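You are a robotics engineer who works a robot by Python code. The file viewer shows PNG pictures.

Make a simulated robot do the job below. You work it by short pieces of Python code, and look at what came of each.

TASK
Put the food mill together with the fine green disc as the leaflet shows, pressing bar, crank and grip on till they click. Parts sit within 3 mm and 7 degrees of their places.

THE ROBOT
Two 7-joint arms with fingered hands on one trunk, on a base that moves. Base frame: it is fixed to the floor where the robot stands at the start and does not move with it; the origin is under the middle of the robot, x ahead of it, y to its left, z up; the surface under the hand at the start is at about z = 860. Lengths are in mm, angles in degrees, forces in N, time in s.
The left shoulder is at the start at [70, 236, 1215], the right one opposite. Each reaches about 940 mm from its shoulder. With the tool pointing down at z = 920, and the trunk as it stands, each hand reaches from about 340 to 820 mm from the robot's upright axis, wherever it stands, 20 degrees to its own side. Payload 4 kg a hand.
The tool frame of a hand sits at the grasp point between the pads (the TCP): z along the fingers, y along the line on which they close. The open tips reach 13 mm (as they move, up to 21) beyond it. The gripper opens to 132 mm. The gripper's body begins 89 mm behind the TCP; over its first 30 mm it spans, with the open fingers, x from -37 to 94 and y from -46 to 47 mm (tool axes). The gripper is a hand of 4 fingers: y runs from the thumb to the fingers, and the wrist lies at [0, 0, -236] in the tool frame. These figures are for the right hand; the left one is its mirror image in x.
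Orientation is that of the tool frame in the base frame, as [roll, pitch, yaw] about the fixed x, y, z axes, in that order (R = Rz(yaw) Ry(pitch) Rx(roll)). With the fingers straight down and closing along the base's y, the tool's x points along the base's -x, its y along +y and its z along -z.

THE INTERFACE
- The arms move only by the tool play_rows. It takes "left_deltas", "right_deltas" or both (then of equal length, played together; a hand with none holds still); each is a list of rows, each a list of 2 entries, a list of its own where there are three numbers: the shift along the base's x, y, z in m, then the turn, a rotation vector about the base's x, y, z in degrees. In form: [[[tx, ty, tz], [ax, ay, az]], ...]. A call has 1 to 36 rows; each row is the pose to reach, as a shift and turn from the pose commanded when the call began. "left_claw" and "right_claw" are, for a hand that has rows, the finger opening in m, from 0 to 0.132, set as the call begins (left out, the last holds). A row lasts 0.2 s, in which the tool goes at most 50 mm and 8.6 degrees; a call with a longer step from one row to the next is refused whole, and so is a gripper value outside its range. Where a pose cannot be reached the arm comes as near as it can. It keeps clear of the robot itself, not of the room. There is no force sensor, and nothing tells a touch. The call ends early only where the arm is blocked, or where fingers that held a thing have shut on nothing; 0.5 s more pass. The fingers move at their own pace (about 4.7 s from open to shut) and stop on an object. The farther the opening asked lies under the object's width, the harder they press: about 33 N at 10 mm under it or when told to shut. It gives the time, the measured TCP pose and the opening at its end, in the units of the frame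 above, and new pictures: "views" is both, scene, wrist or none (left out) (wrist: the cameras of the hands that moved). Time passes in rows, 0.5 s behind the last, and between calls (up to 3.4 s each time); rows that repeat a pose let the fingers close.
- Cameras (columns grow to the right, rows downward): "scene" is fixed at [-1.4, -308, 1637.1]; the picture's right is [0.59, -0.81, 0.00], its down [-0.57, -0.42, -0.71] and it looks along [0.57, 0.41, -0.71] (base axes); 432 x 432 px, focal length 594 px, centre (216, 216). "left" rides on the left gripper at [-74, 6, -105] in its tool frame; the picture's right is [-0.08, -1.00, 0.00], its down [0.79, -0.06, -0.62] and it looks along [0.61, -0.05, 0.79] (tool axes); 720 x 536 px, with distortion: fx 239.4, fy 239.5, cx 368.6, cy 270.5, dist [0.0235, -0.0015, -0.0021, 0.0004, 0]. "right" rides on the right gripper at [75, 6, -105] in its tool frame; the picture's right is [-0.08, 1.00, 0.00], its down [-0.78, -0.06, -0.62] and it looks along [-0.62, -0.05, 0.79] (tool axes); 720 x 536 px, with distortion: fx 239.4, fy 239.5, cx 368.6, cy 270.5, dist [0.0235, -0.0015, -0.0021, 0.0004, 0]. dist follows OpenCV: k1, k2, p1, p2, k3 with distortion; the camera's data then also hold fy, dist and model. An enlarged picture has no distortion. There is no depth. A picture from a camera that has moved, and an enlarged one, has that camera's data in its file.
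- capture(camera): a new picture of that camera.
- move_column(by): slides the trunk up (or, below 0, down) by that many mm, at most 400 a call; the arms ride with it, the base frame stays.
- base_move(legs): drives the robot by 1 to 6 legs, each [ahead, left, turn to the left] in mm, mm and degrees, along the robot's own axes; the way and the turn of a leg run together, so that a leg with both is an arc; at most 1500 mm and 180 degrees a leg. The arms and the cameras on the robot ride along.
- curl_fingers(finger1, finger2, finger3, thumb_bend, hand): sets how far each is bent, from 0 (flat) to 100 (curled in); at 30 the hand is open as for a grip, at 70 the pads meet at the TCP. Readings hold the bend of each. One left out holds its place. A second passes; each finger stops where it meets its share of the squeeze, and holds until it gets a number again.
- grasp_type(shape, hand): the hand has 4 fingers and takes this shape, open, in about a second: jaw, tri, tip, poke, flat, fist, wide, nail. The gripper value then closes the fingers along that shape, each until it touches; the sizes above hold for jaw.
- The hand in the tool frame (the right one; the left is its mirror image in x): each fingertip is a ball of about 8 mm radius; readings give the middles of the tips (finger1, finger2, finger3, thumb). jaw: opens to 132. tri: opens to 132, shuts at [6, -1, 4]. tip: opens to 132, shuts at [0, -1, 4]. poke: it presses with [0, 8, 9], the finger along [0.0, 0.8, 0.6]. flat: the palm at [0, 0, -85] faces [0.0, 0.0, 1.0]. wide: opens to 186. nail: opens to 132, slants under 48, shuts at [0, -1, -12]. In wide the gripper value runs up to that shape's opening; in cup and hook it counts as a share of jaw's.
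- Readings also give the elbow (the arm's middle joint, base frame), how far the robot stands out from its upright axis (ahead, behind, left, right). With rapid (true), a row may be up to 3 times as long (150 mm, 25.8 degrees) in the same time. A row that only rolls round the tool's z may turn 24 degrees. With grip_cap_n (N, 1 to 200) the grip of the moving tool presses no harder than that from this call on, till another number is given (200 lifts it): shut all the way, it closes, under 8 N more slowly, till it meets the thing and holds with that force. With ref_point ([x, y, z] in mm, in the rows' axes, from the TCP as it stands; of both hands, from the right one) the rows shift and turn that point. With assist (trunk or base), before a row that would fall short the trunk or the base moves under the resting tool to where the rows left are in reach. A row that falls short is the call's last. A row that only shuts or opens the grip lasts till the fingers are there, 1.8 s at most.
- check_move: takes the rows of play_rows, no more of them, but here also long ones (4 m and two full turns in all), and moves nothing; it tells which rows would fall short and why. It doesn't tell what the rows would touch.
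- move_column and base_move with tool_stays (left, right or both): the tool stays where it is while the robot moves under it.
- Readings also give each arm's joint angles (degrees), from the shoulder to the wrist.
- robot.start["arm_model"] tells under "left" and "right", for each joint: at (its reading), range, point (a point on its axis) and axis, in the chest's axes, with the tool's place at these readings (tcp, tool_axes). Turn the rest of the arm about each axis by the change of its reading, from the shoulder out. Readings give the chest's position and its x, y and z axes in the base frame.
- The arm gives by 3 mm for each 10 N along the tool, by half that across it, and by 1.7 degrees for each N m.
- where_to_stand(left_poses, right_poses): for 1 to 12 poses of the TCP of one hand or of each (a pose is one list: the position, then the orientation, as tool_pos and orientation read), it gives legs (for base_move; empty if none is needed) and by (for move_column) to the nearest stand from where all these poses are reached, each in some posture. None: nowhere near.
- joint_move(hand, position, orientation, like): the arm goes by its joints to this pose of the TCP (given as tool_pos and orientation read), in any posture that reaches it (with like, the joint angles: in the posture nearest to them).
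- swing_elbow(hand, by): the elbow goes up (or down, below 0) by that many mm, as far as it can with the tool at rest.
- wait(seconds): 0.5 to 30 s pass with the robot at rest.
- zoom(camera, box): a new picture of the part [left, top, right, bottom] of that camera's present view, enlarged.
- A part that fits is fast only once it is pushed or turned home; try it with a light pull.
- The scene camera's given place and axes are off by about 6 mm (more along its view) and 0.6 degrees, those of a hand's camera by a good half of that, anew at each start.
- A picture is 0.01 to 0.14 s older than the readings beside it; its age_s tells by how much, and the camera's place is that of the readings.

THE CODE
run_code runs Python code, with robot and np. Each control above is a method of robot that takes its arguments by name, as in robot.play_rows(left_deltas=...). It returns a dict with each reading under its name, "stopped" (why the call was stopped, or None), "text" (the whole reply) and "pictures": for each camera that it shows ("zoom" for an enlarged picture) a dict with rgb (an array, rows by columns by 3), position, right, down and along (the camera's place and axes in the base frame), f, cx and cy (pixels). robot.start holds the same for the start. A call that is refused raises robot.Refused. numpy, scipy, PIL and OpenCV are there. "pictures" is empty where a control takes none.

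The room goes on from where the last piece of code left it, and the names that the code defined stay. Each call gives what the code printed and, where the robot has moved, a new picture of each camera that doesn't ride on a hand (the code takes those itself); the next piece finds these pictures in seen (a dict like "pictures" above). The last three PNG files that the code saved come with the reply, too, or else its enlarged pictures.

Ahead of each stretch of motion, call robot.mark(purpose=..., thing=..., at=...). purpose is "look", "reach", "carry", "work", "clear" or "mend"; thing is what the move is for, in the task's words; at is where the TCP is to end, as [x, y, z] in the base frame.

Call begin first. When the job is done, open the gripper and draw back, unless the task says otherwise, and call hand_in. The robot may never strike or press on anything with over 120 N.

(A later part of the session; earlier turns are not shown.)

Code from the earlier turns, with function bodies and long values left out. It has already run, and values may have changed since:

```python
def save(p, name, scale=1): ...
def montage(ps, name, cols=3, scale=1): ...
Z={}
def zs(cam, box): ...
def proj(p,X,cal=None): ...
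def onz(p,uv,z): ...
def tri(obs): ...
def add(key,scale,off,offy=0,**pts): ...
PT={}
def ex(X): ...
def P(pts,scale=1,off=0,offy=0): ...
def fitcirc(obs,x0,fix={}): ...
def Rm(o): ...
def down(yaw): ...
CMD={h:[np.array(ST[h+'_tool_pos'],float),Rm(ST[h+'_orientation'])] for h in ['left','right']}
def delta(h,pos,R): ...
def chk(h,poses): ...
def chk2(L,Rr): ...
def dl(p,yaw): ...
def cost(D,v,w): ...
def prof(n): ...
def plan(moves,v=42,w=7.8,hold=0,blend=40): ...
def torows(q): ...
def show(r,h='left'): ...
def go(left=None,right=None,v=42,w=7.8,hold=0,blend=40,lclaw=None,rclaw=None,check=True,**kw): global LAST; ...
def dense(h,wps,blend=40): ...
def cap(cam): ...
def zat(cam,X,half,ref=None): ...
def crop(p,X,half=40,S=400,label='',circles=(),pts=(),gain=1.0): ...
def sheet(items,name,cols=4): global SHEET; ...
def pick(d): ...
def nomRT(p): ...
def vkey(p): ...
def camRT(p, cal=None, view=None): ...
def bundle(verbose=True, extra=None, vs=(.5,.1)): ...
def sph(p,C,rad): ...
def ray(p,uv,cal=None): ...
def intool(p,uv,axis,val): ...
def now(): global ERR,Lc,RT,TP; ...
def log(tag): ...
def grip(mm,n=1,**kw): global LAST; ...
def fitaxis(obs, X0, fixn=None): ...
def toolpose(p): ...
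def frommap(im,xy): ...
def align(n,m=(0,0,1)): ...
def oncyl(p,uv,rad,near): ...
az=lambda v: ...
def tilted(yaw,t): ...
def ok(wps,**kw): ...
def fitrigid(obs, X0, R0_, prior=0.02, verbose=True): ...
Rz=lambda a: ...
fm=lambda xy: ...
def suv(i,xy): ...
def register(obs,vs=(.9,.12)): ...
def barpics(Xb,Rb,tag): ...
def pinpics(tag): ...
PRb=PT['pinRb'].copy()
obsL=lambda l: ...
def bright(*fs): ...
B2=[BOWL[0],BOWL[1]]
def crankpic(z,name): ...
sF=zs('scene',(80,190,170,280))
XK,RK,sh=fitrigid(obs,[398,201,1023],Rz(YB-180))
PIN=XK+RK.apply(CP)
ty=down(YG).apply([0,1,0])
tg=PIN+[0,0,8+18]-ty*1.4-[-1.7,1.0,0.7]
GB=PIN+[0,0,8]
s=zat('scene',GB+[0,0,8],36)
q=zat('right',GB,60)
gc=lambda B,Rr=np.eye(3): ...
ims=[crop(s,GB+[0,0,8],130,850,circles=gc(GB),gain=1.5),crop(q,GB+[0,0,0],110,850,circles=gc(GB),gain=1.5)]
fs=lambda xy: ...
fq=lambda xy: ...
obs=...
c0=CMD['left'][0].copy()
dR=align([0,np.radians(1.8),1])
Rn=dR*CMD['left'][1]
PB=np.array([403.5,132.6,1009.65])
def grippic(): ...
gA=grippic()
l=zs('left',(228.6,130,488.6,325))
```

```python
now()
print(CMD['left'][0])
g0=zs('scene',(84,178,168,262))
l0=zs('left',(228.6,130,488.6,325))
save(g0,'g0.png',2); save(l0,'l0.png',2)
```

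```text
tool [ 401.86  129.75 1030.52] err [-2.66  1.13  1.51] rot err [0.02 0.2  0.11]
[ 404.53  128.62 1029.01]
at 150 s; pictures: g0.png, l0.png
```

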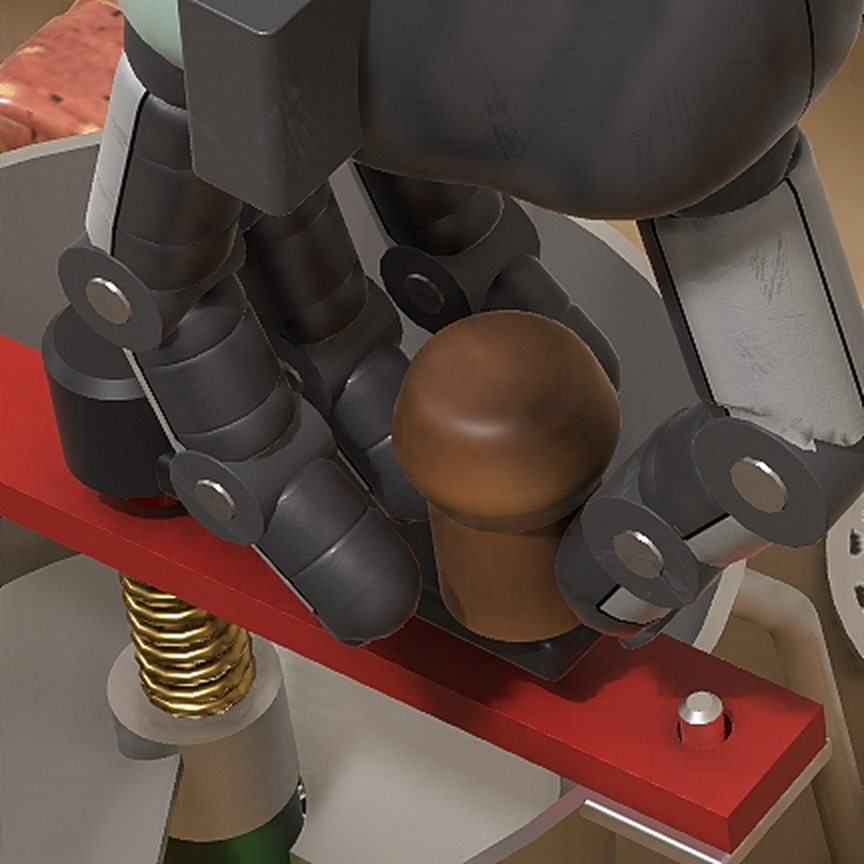

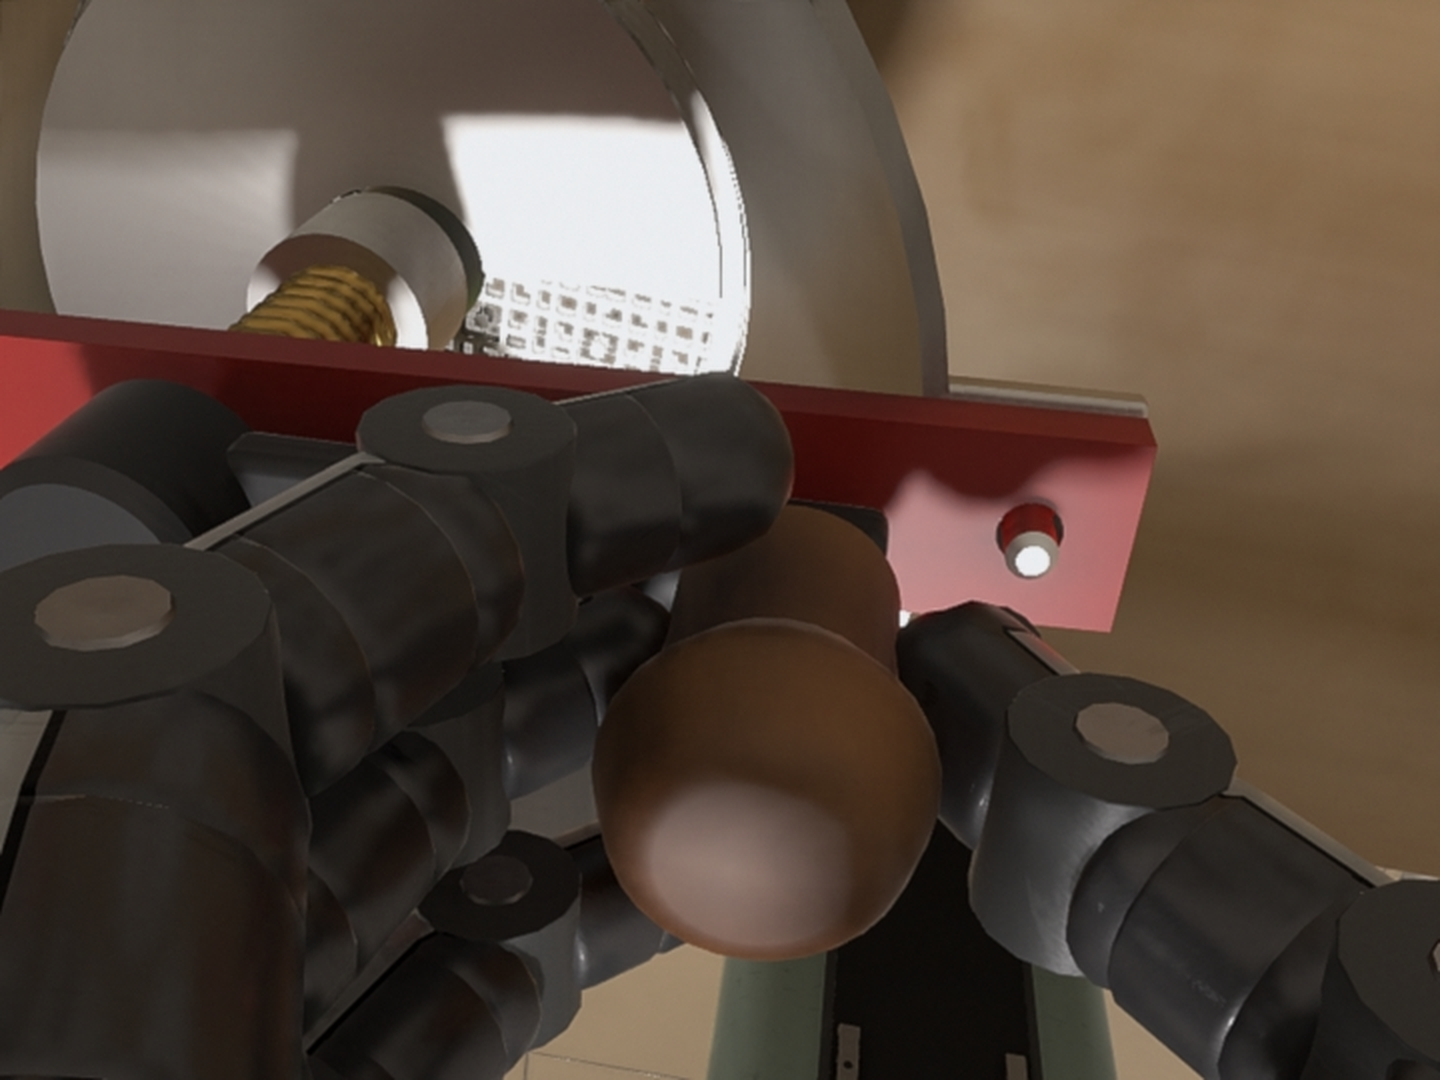

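```python
P0=CMD['left'][0].copy()
robot.mark(purpose='work',thing='grip',at=[402,130,1028])
r=go(left=[(P0+[0,0,-7],None)],v=1.8,hold=1,lclaw=12,grip_cap_n=26)
print(r['text'])
now()
g1=grippic(); l1=zs('left',(228.6,130,488.6,325))
def gcrop(p,lab): return crop(p,onz(p,np.array([216.,216]),1010),216,860,lab,circles=[(PB,12),(PB+[0.35,0,29.5],15.5),(XK,10),(PRb,1.8)],gain=1.6)
montage([gcrop(g0,'before'),gcrop(g1,'pressed')],'m.png',2)
save(l1,'l1.png',2)
```

```text
t 151.3 stopped None | left [401.7, 128.3, 1025.1] [175.2, 0.0, -174.9] cmd [ 404.53  128.62 1022.01] gap 15.0 tips [[-22.7, 10.6, 2.2], [0.2, 17.9, 5.9], [23.2, 10.5, 3.8], [-0.1, -17.0, 3.5]] bend [70.0, 64.0, 69.0, 65.0] q [134.8, 26.5, -117.0, 127.6, -67.0, 29.2, -78.7]
time: 151.3
left_tool_pos: [401.7, 128.3, 1025.1]
left_orientation: [175.2, 0.0, -174.9]
left_finger_gap: 15.0
left_shape: jaw
left_bend: [70.0, 64.0, 69.0, 65.0]
left_fingertips: [[-22.7, 10.6, 2.2], [0.2, 17.9, 5.9], [23.2, 10.5, 3.8], [-0.1, -17.0, 3.5]]
left_joint angles: [134.8, 26.5, -117.0, 127.6, -67.0, 29.2, -78.7]
left_elbow: [311.5, 365.7, 1433.9]
right_tool_pos: [519.9, -308.9, 1172.7]
right_orientation: [179.9, 0.3, -95.3]
right_finger_gap: 132.2
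right_shape: jaw
right_bend: [30.0, 30.0, 30.0, 30.0]
right_fingertips: [[23.6, 74.0, 5.2], [0.0, 74.0, 5.2], [-22.8, 73.6, 4.4], [0.5, -74.4, 3.8]]
right_joint angles: [155.1, 30.3, -146.6, 94.8, -74.5, 50.6, -41.1]
right_elbow: [225.6, -392.3, 1482.0]
left joints allow a turn about the tool's z of: [90.0, -250.0]
trunk travel left (down, up): [-694.0, 246.0]
robot x, y, heading: [1.0, -5.4, 0.2]
stands out: [606.0, 288.0, 439.0, 480.0]
chest position: [3.6, -1.9, 1214.2]
chest axes: [[1.0, -0.0001, -0.0029], [0.0001, 1.0, 0.0009], [0.0029, -0.0009, 1.0]]
tool [ 402.72  128.06 1024.14] err [-1.8  -0.56  2.14] rot err [-0.06  0.06  0.15]
at 151 s; pictures: scene, m.png, l1.png
```

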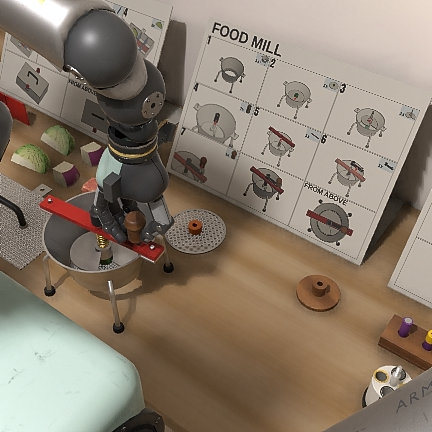

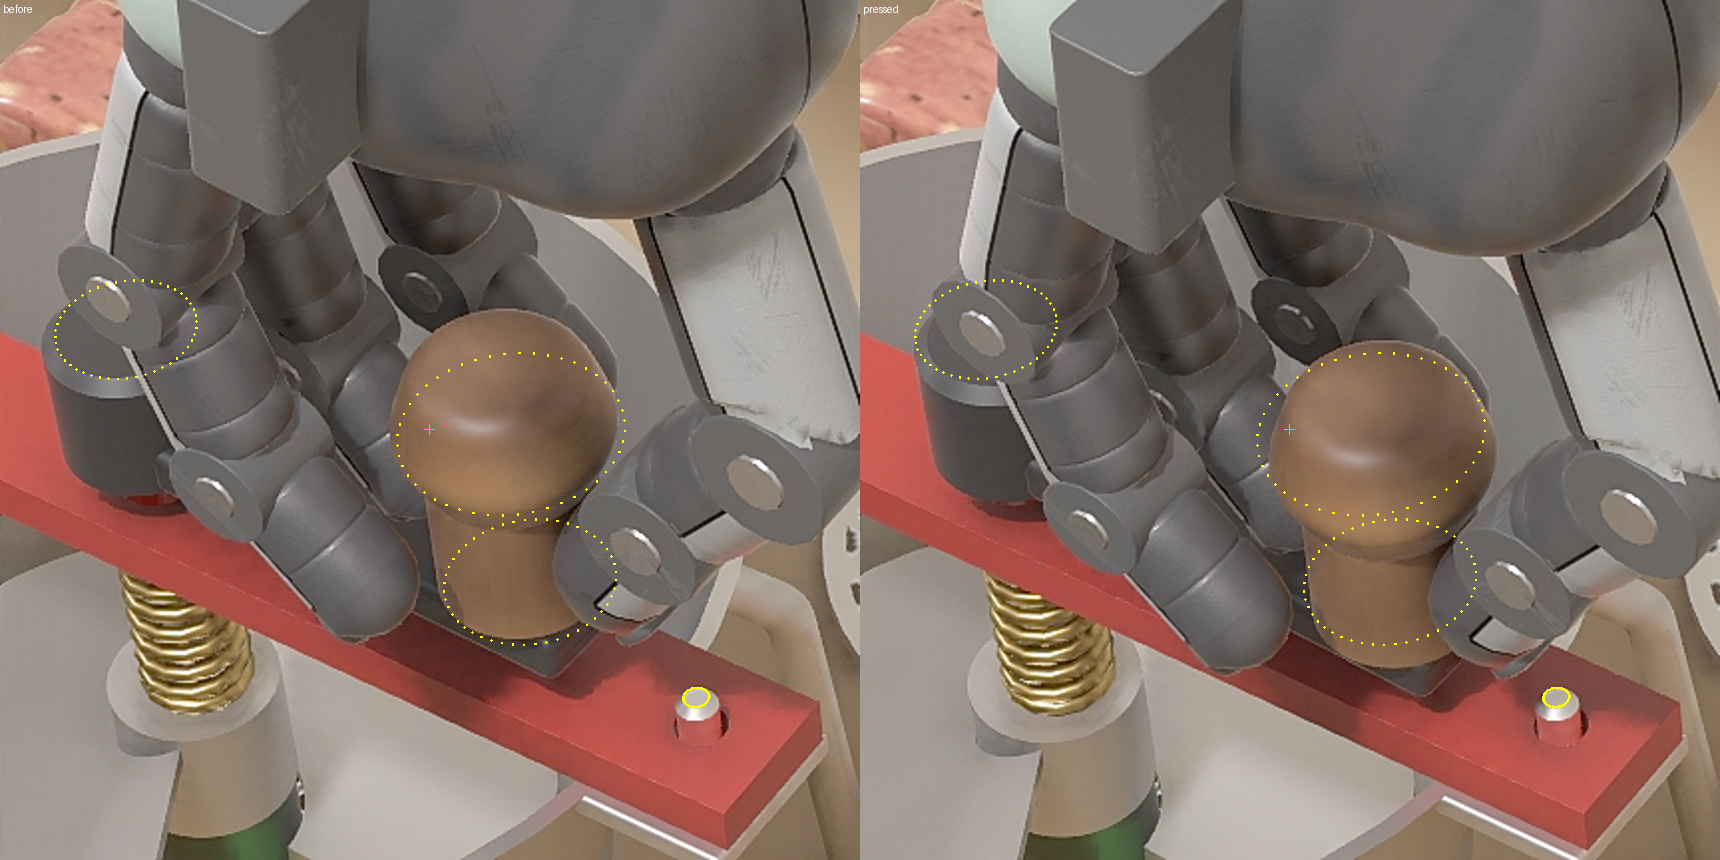

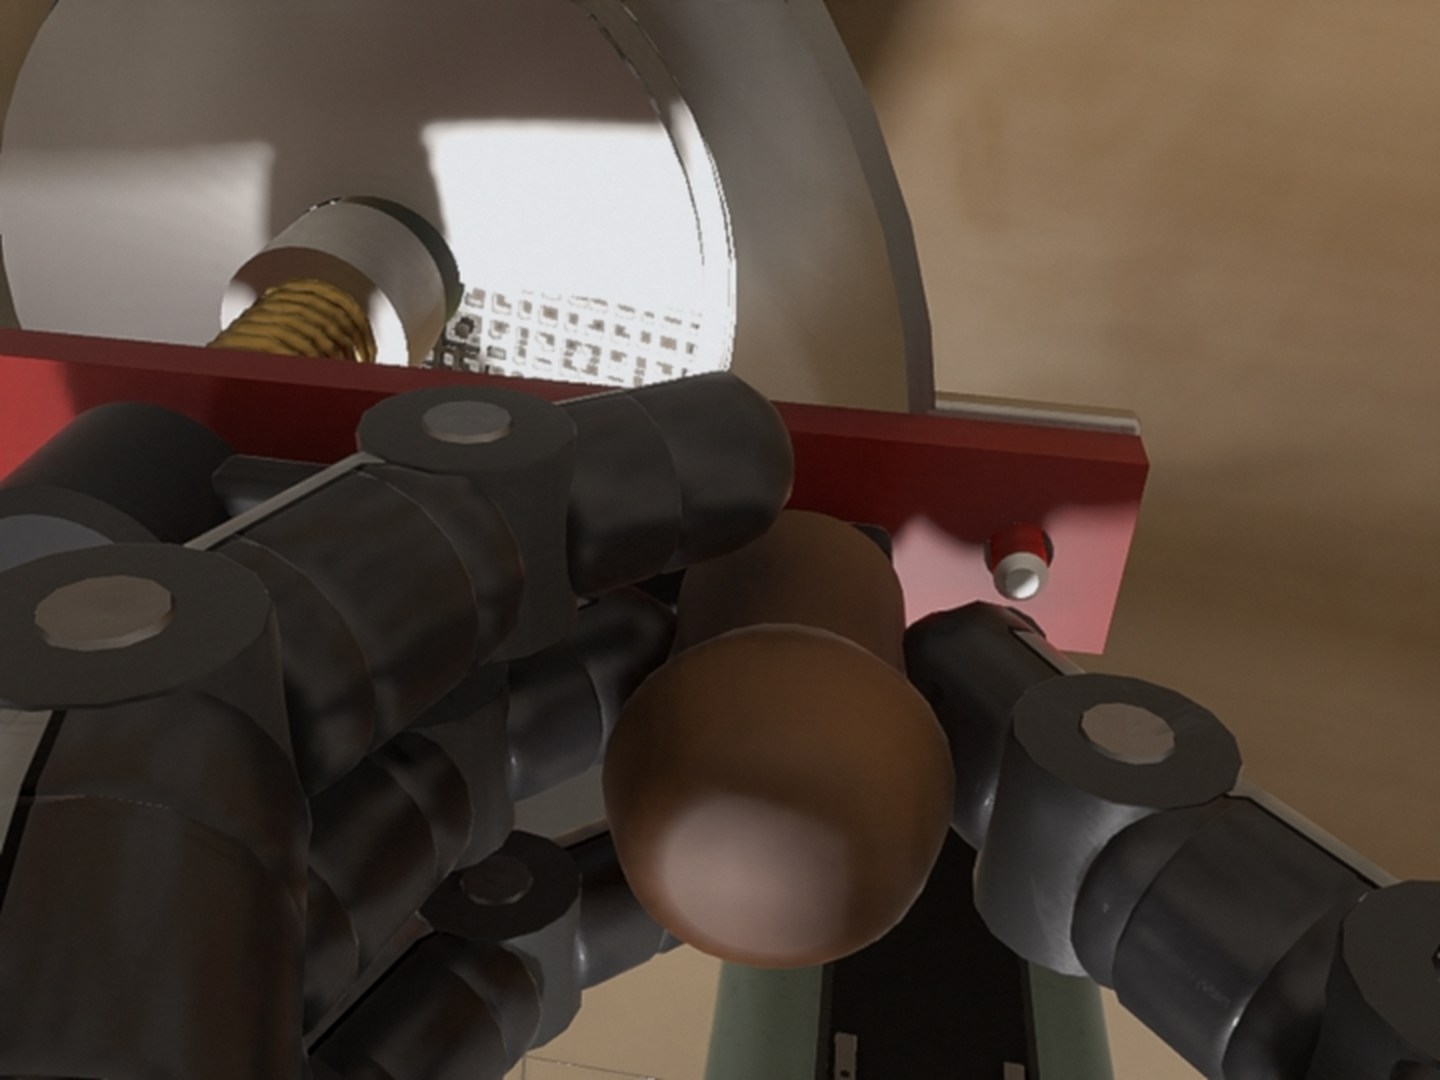

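```python
robot.mark(purpose='work',thing='grip',at=[402,128,1024])
r=go(left=[(P0+[0,0,-12],None)],v=1.8,hold=1)
now()
g2=grippic(); l2=zs('left',(228.6,130,488.6,325))
montage([gcrop(g1,'pressed1'),gcrop(g2,'pressed2')],'m.png',2)
save(l2,'l1.png',2)
```

```text
t 153.0 stopped None | left [403.5, 127.5, 1020.1] [175.2, 0.1, -175.0] cmd [ 404.53  128.62 1017.01] gap 14.4 tips [[-22.7, 9.0, 3.0], [0.0, 18.4, 4.9], [22.7, 8.9, 2.3], [-0.3, -16.3, 2.3]] bend [70.0, 64.0, 70.0, 65.0] q [134.4, 26.4, -117.1, 127.7, -66.8, 28.5, -78.6]
tool [ 402.41  128.27 1020.41] err [-2.11 -0.35  3.4 ] rot err [-0.    0.11 -0.02]
at 153 s; pictures: scene, m.png, l1.png
```

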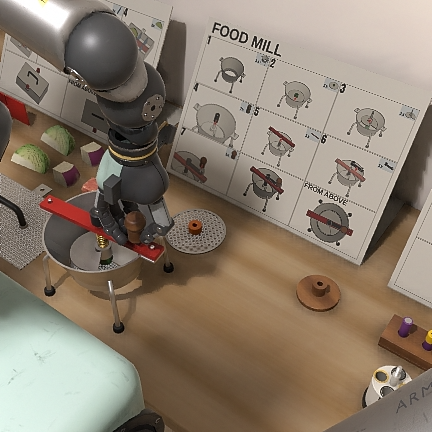

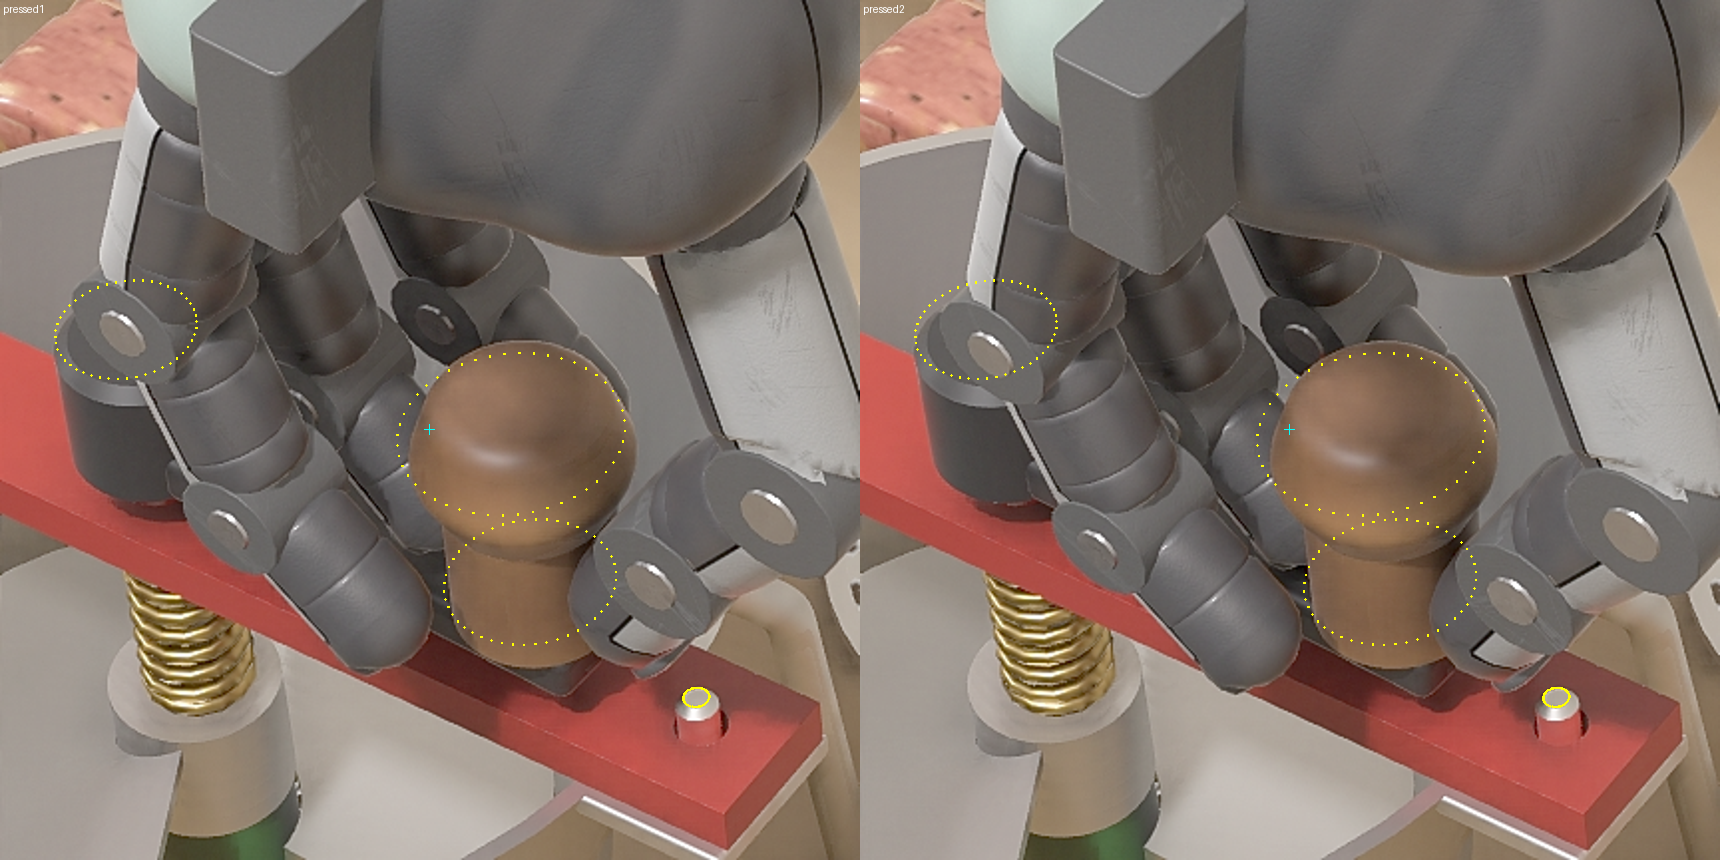

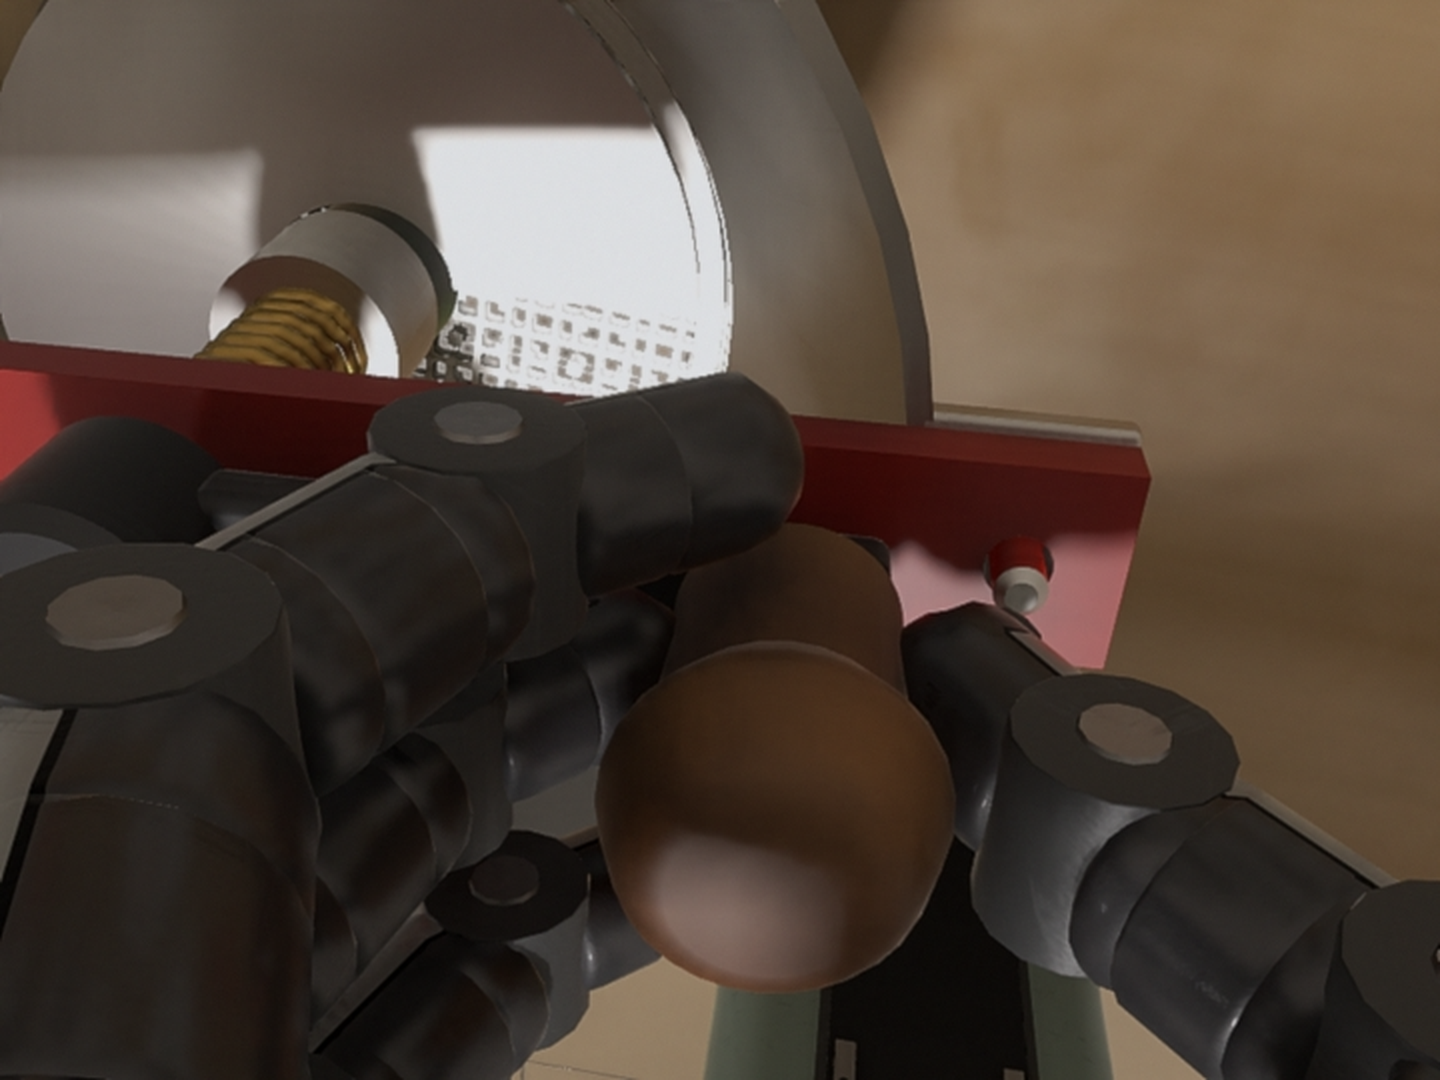

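```python
robot.mark(purpose='work',thing='grip',at=[402,129,1030])
r=go(left=[(P0+[0,0,0.5],None)],v=3,hold=1)
now()
g3=grippic(); l3=zs('left',(228.6,130,488.6,325))
montage([gcrop(g0,'before'),gcrop(g3,'pulled')],'m.png',2)
save(l3,'l1.png',2)
```

```text
t 154.5 stopped None | left [401.2, 130.2, 1028.6] [175.2, -0.1, -174.9] cmd [ 404.53  128.62 1029.51] gap 14.3 tips [[-23.3, 10.2, 2.6], [0.0, 19.1, 5.9], [22.7, 10.1, 2.6], [-0.1, -16.0, 3.0]] bend [70.0, 63.0, 70.0, 66.0] q [135.2, 26.8, -116.7, 127.5, -67.5, 29.8, -79.1]
tool [ 401.95  130.86 1028.24] err [-2.58  2.24 -1.27] rot err [-0.05  0.21  0.16]
at 155 s; pictures: scene, m.png, l1.png
```

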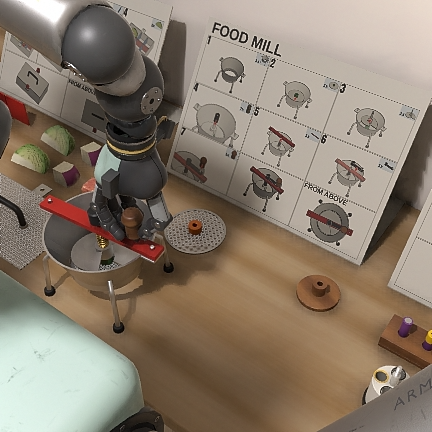

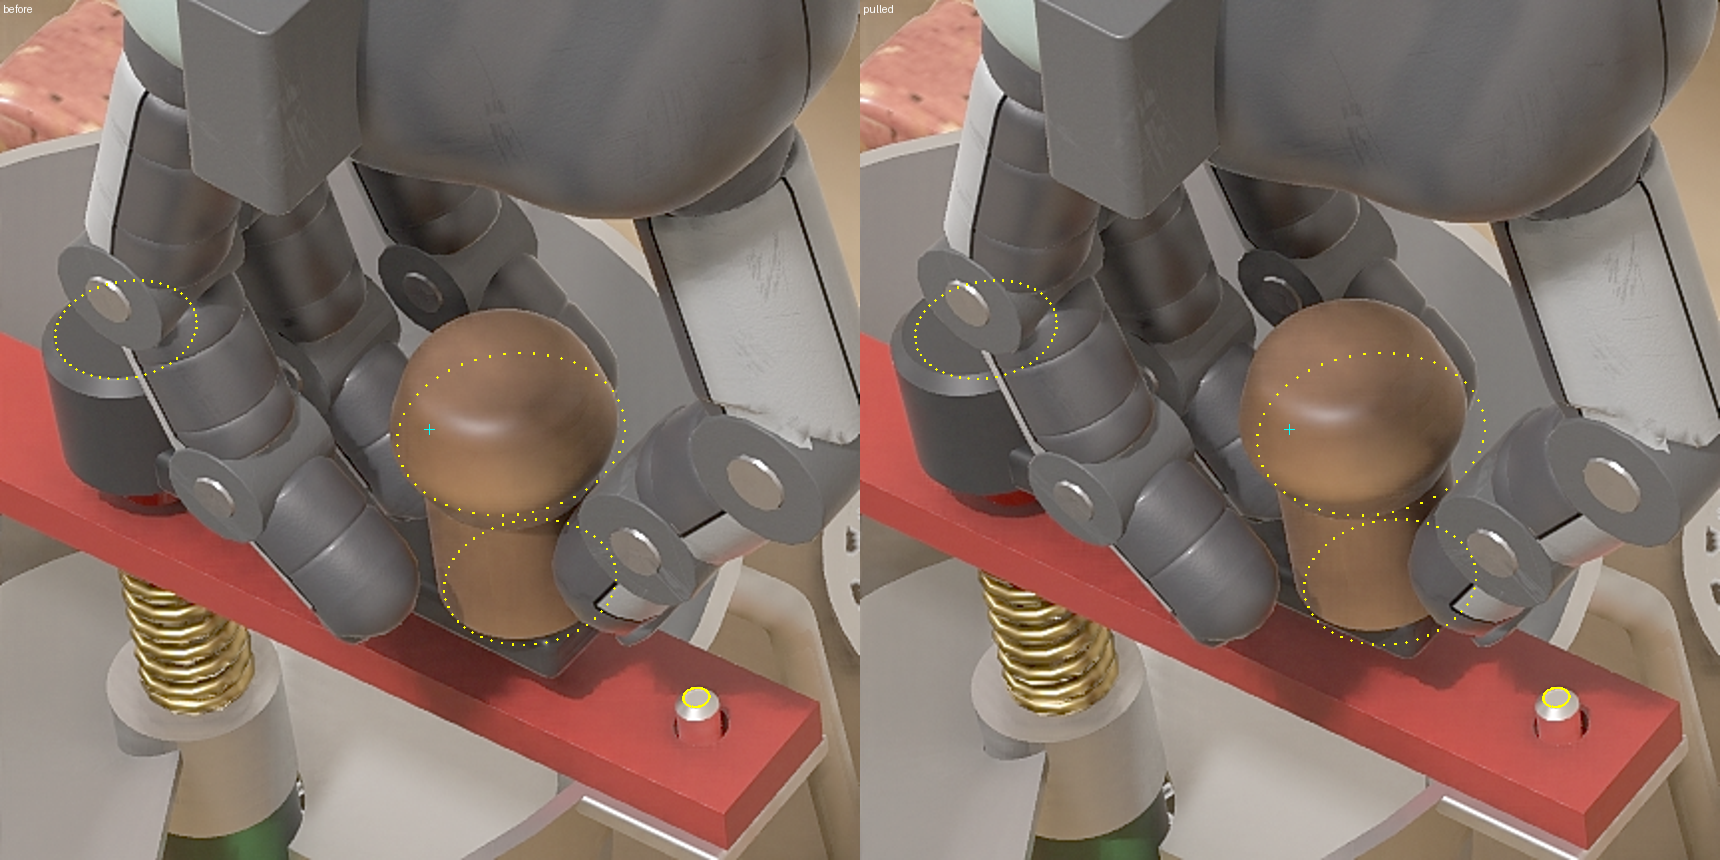

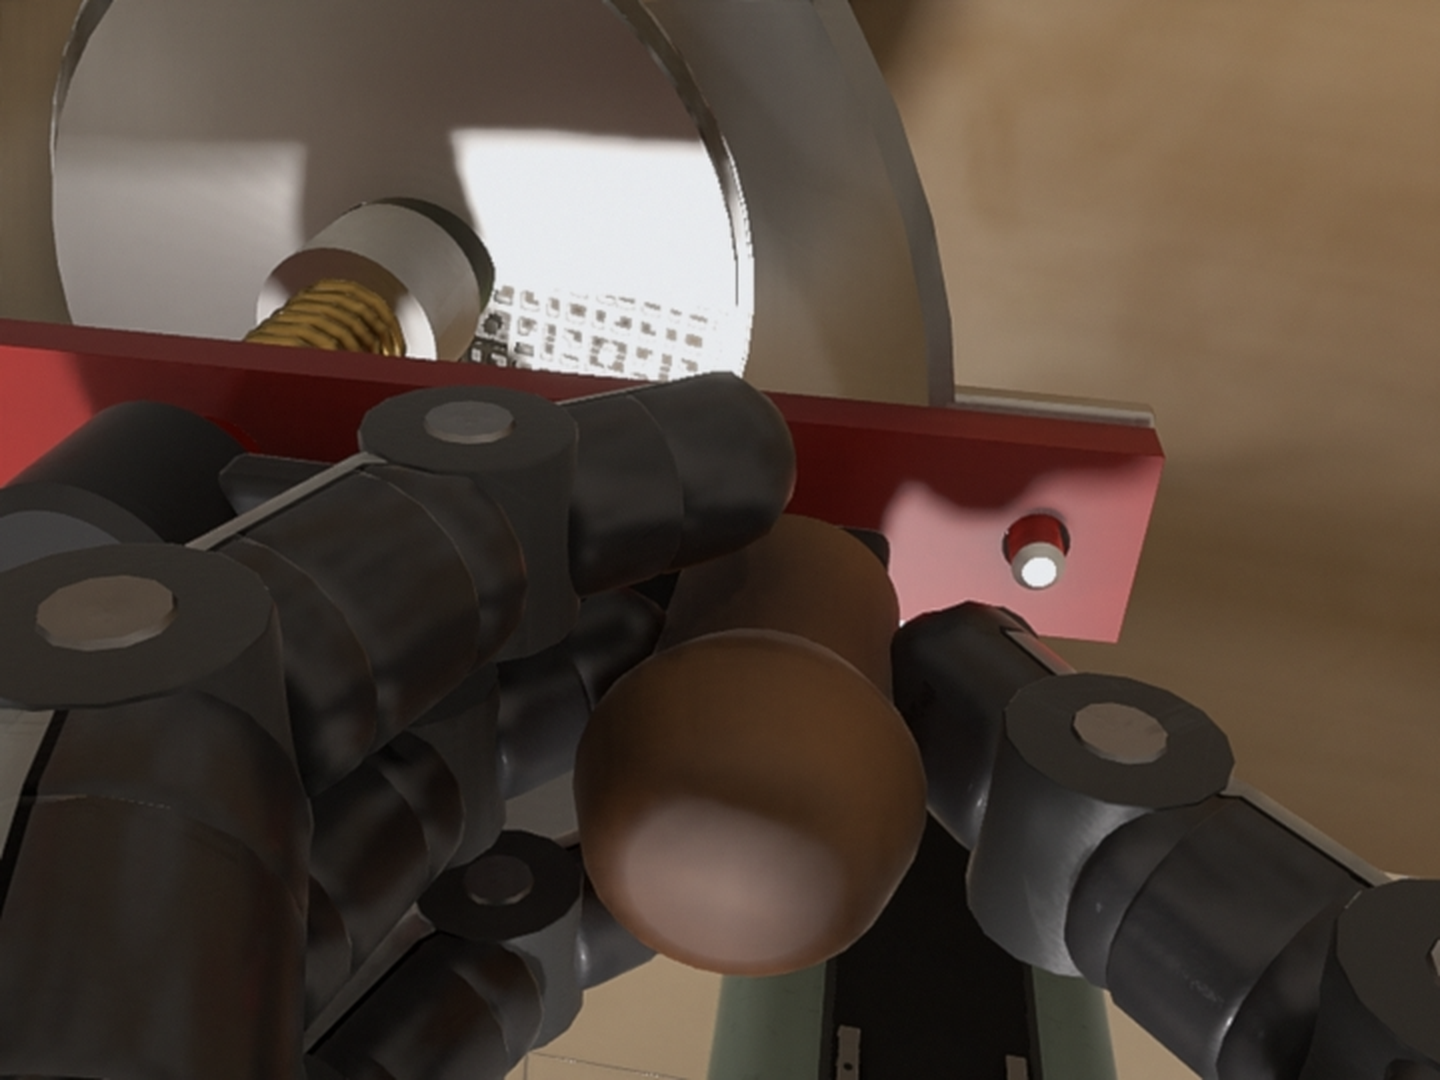

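```python
robot.mark(purpose='work',thing='grip',at=[402,130,1031])
r=go(left=[(P0+[0,0.8,3.7],None)],v=2,hold=0)
now()
g4=grippic(); l4=zs('left',(228.6,130,488.6,325))
montage([gcrop(g3,'pulled'),gcrop(g4,'pulled more')],'m.png',2)
save(l4,'l1.png',2)
```

```text
t 155.6 stopped None | left [400.9, 131.5, 1031.7] [175.2, 0.0, -174.9] cmd [ 404.53  129.42 1032.71] gap 14.4 tips [[-23.3, 10.2, 2.6], [0.0, 19.1, 5.9], [22.7, 10.1, 2.6], [0.3, -15.9, 3.9]] bend [70.0, 63.0, 70.0, 65.0] q [135.6, 27.0, -116.4, 127.7, -67.7, 30.3, -79.2]
tool [ 400.1   130.85 1031.37] err [-4.43  1.43 -1.34] rot err [0.04 0.24 0.21]
at 156 s; pictures: scene, m.png, l1.png
```

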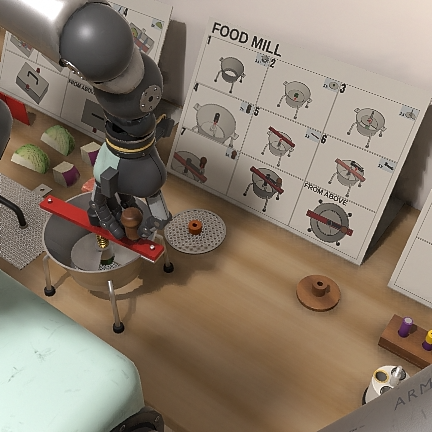

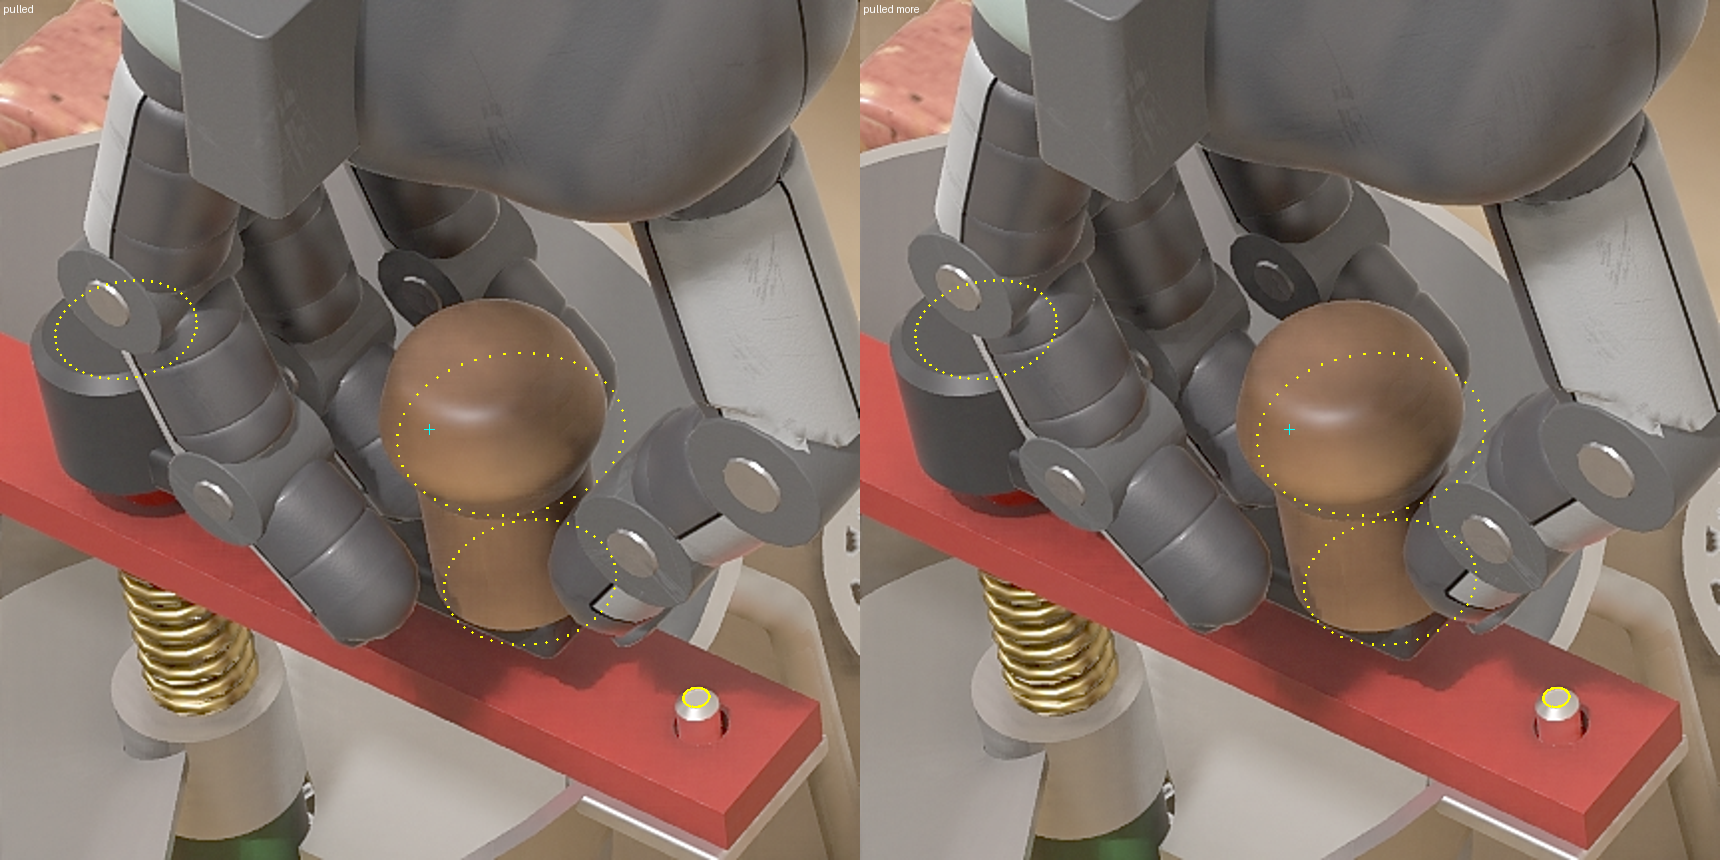

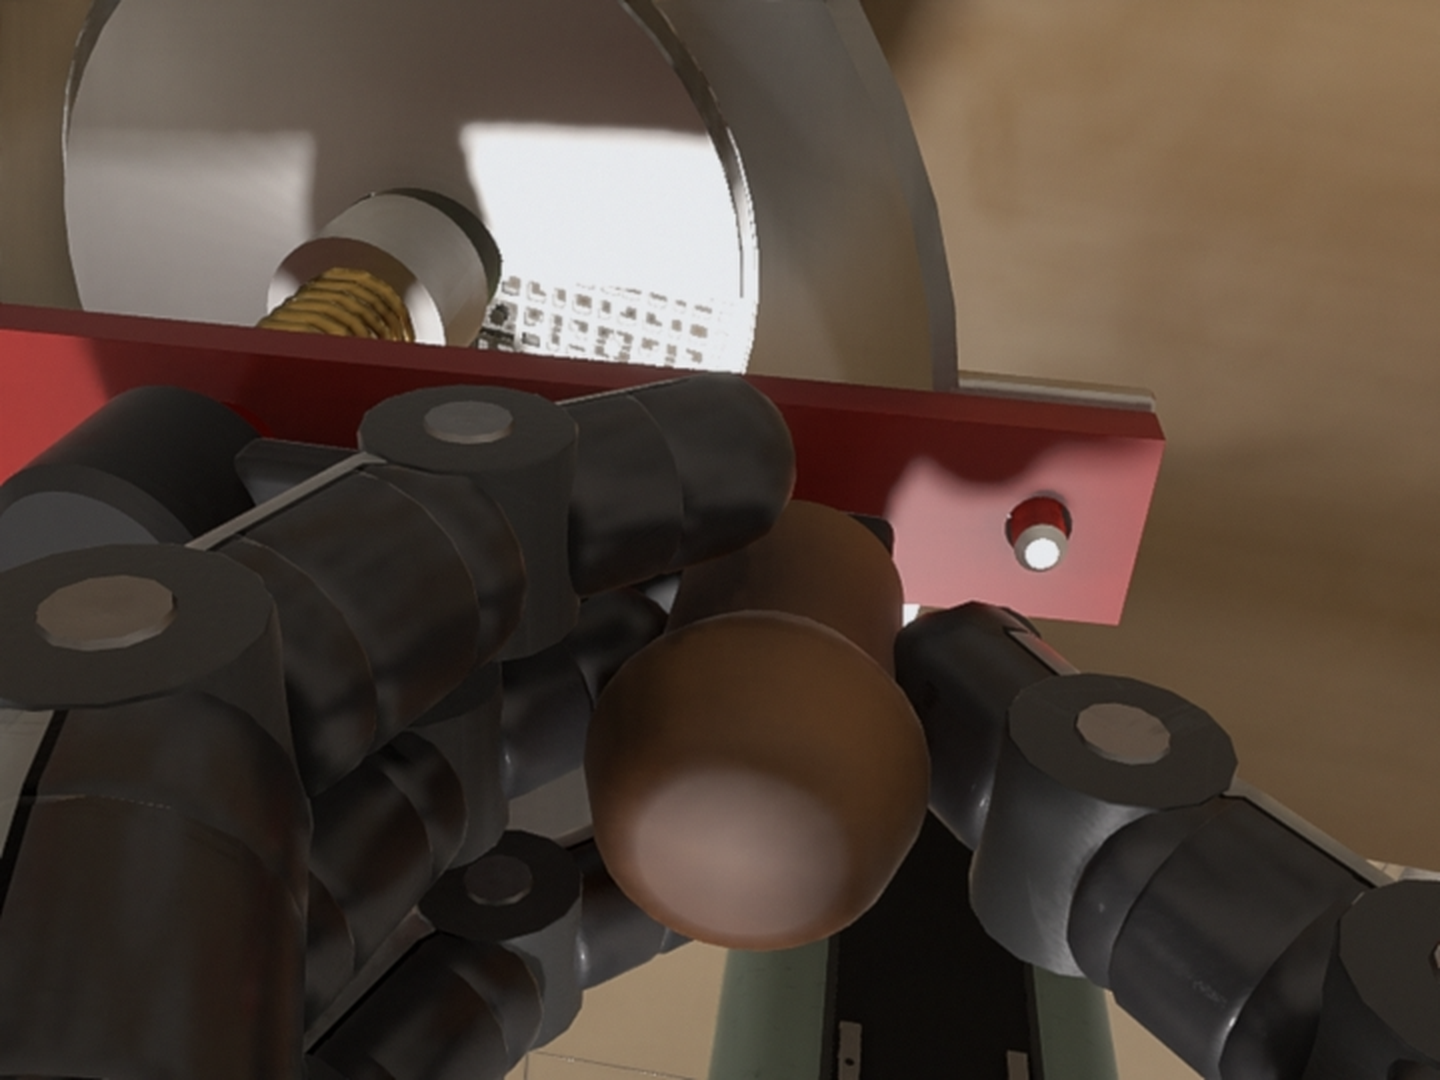

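```python
robot.mark(purpose='work',thing='grip',at=[402,129,1027.5])
P1=P0+[0.8,0,-2.2]
r=go(left=[(P1,None)],v=3,hold=0)
g5=grippic()
robot.mark(purpose='clear',thing='grip',at=[440,200,1165])
rows=[[[0,0,z/1000],[0,0,0]] for z in (0,0,0.3,1.2,2.2,3.2,4.2)]
r=robot.play_rows(left_deltas=rows,left_claw=0.047); show(r,'left')
CMD['left'][0]=CMD['left'][0]+[0,0,4.2]
g6=grippic(); l6=zs('left',(228.6,130,488.6,325))
montage([gcrop(g5,'lowered'),gcrop(g6,'open')],'m.png',2)
save(l6,'l1.png',2)
```

```text
t 156.9 stopped None | left [402.6, 129.5, 1028.1] [175.1, 0.0, -174.9] cmd [ 405.33  128.62 1026.81] gap 14.5 tips [[-23.3, 10.2, 2.6], [0.3, 18.1, 6.4], [22.7, 10.1, 2.6], [0.4, -16.6, 4.6]] bend [70.0, 64.0, 70.0, 65.0] q [135.7, 26.4, -117.7, 127.4, -66.5, 29.7, -79.1]
t 160.0 stopped None | left [402.4, 129.7, 1031.4] [175.1, 0.0, -174.9] cmd [ 405.33  128.62 1026.81] gap 46.5 tips [[-23.1, 30.7, 5.0], [-0.1, 31.2, 5.4], [23.2, 30.9, 5.3], [-0.7, -33.4, 3.7]] bend [56.0, 56.0, 56.0, 56.0] q [136.0, 26.4, -117.4, 127.2, -66.8, 30.4, -79.3]
at 160 s; pictures: scene, m.png, l1.png
```

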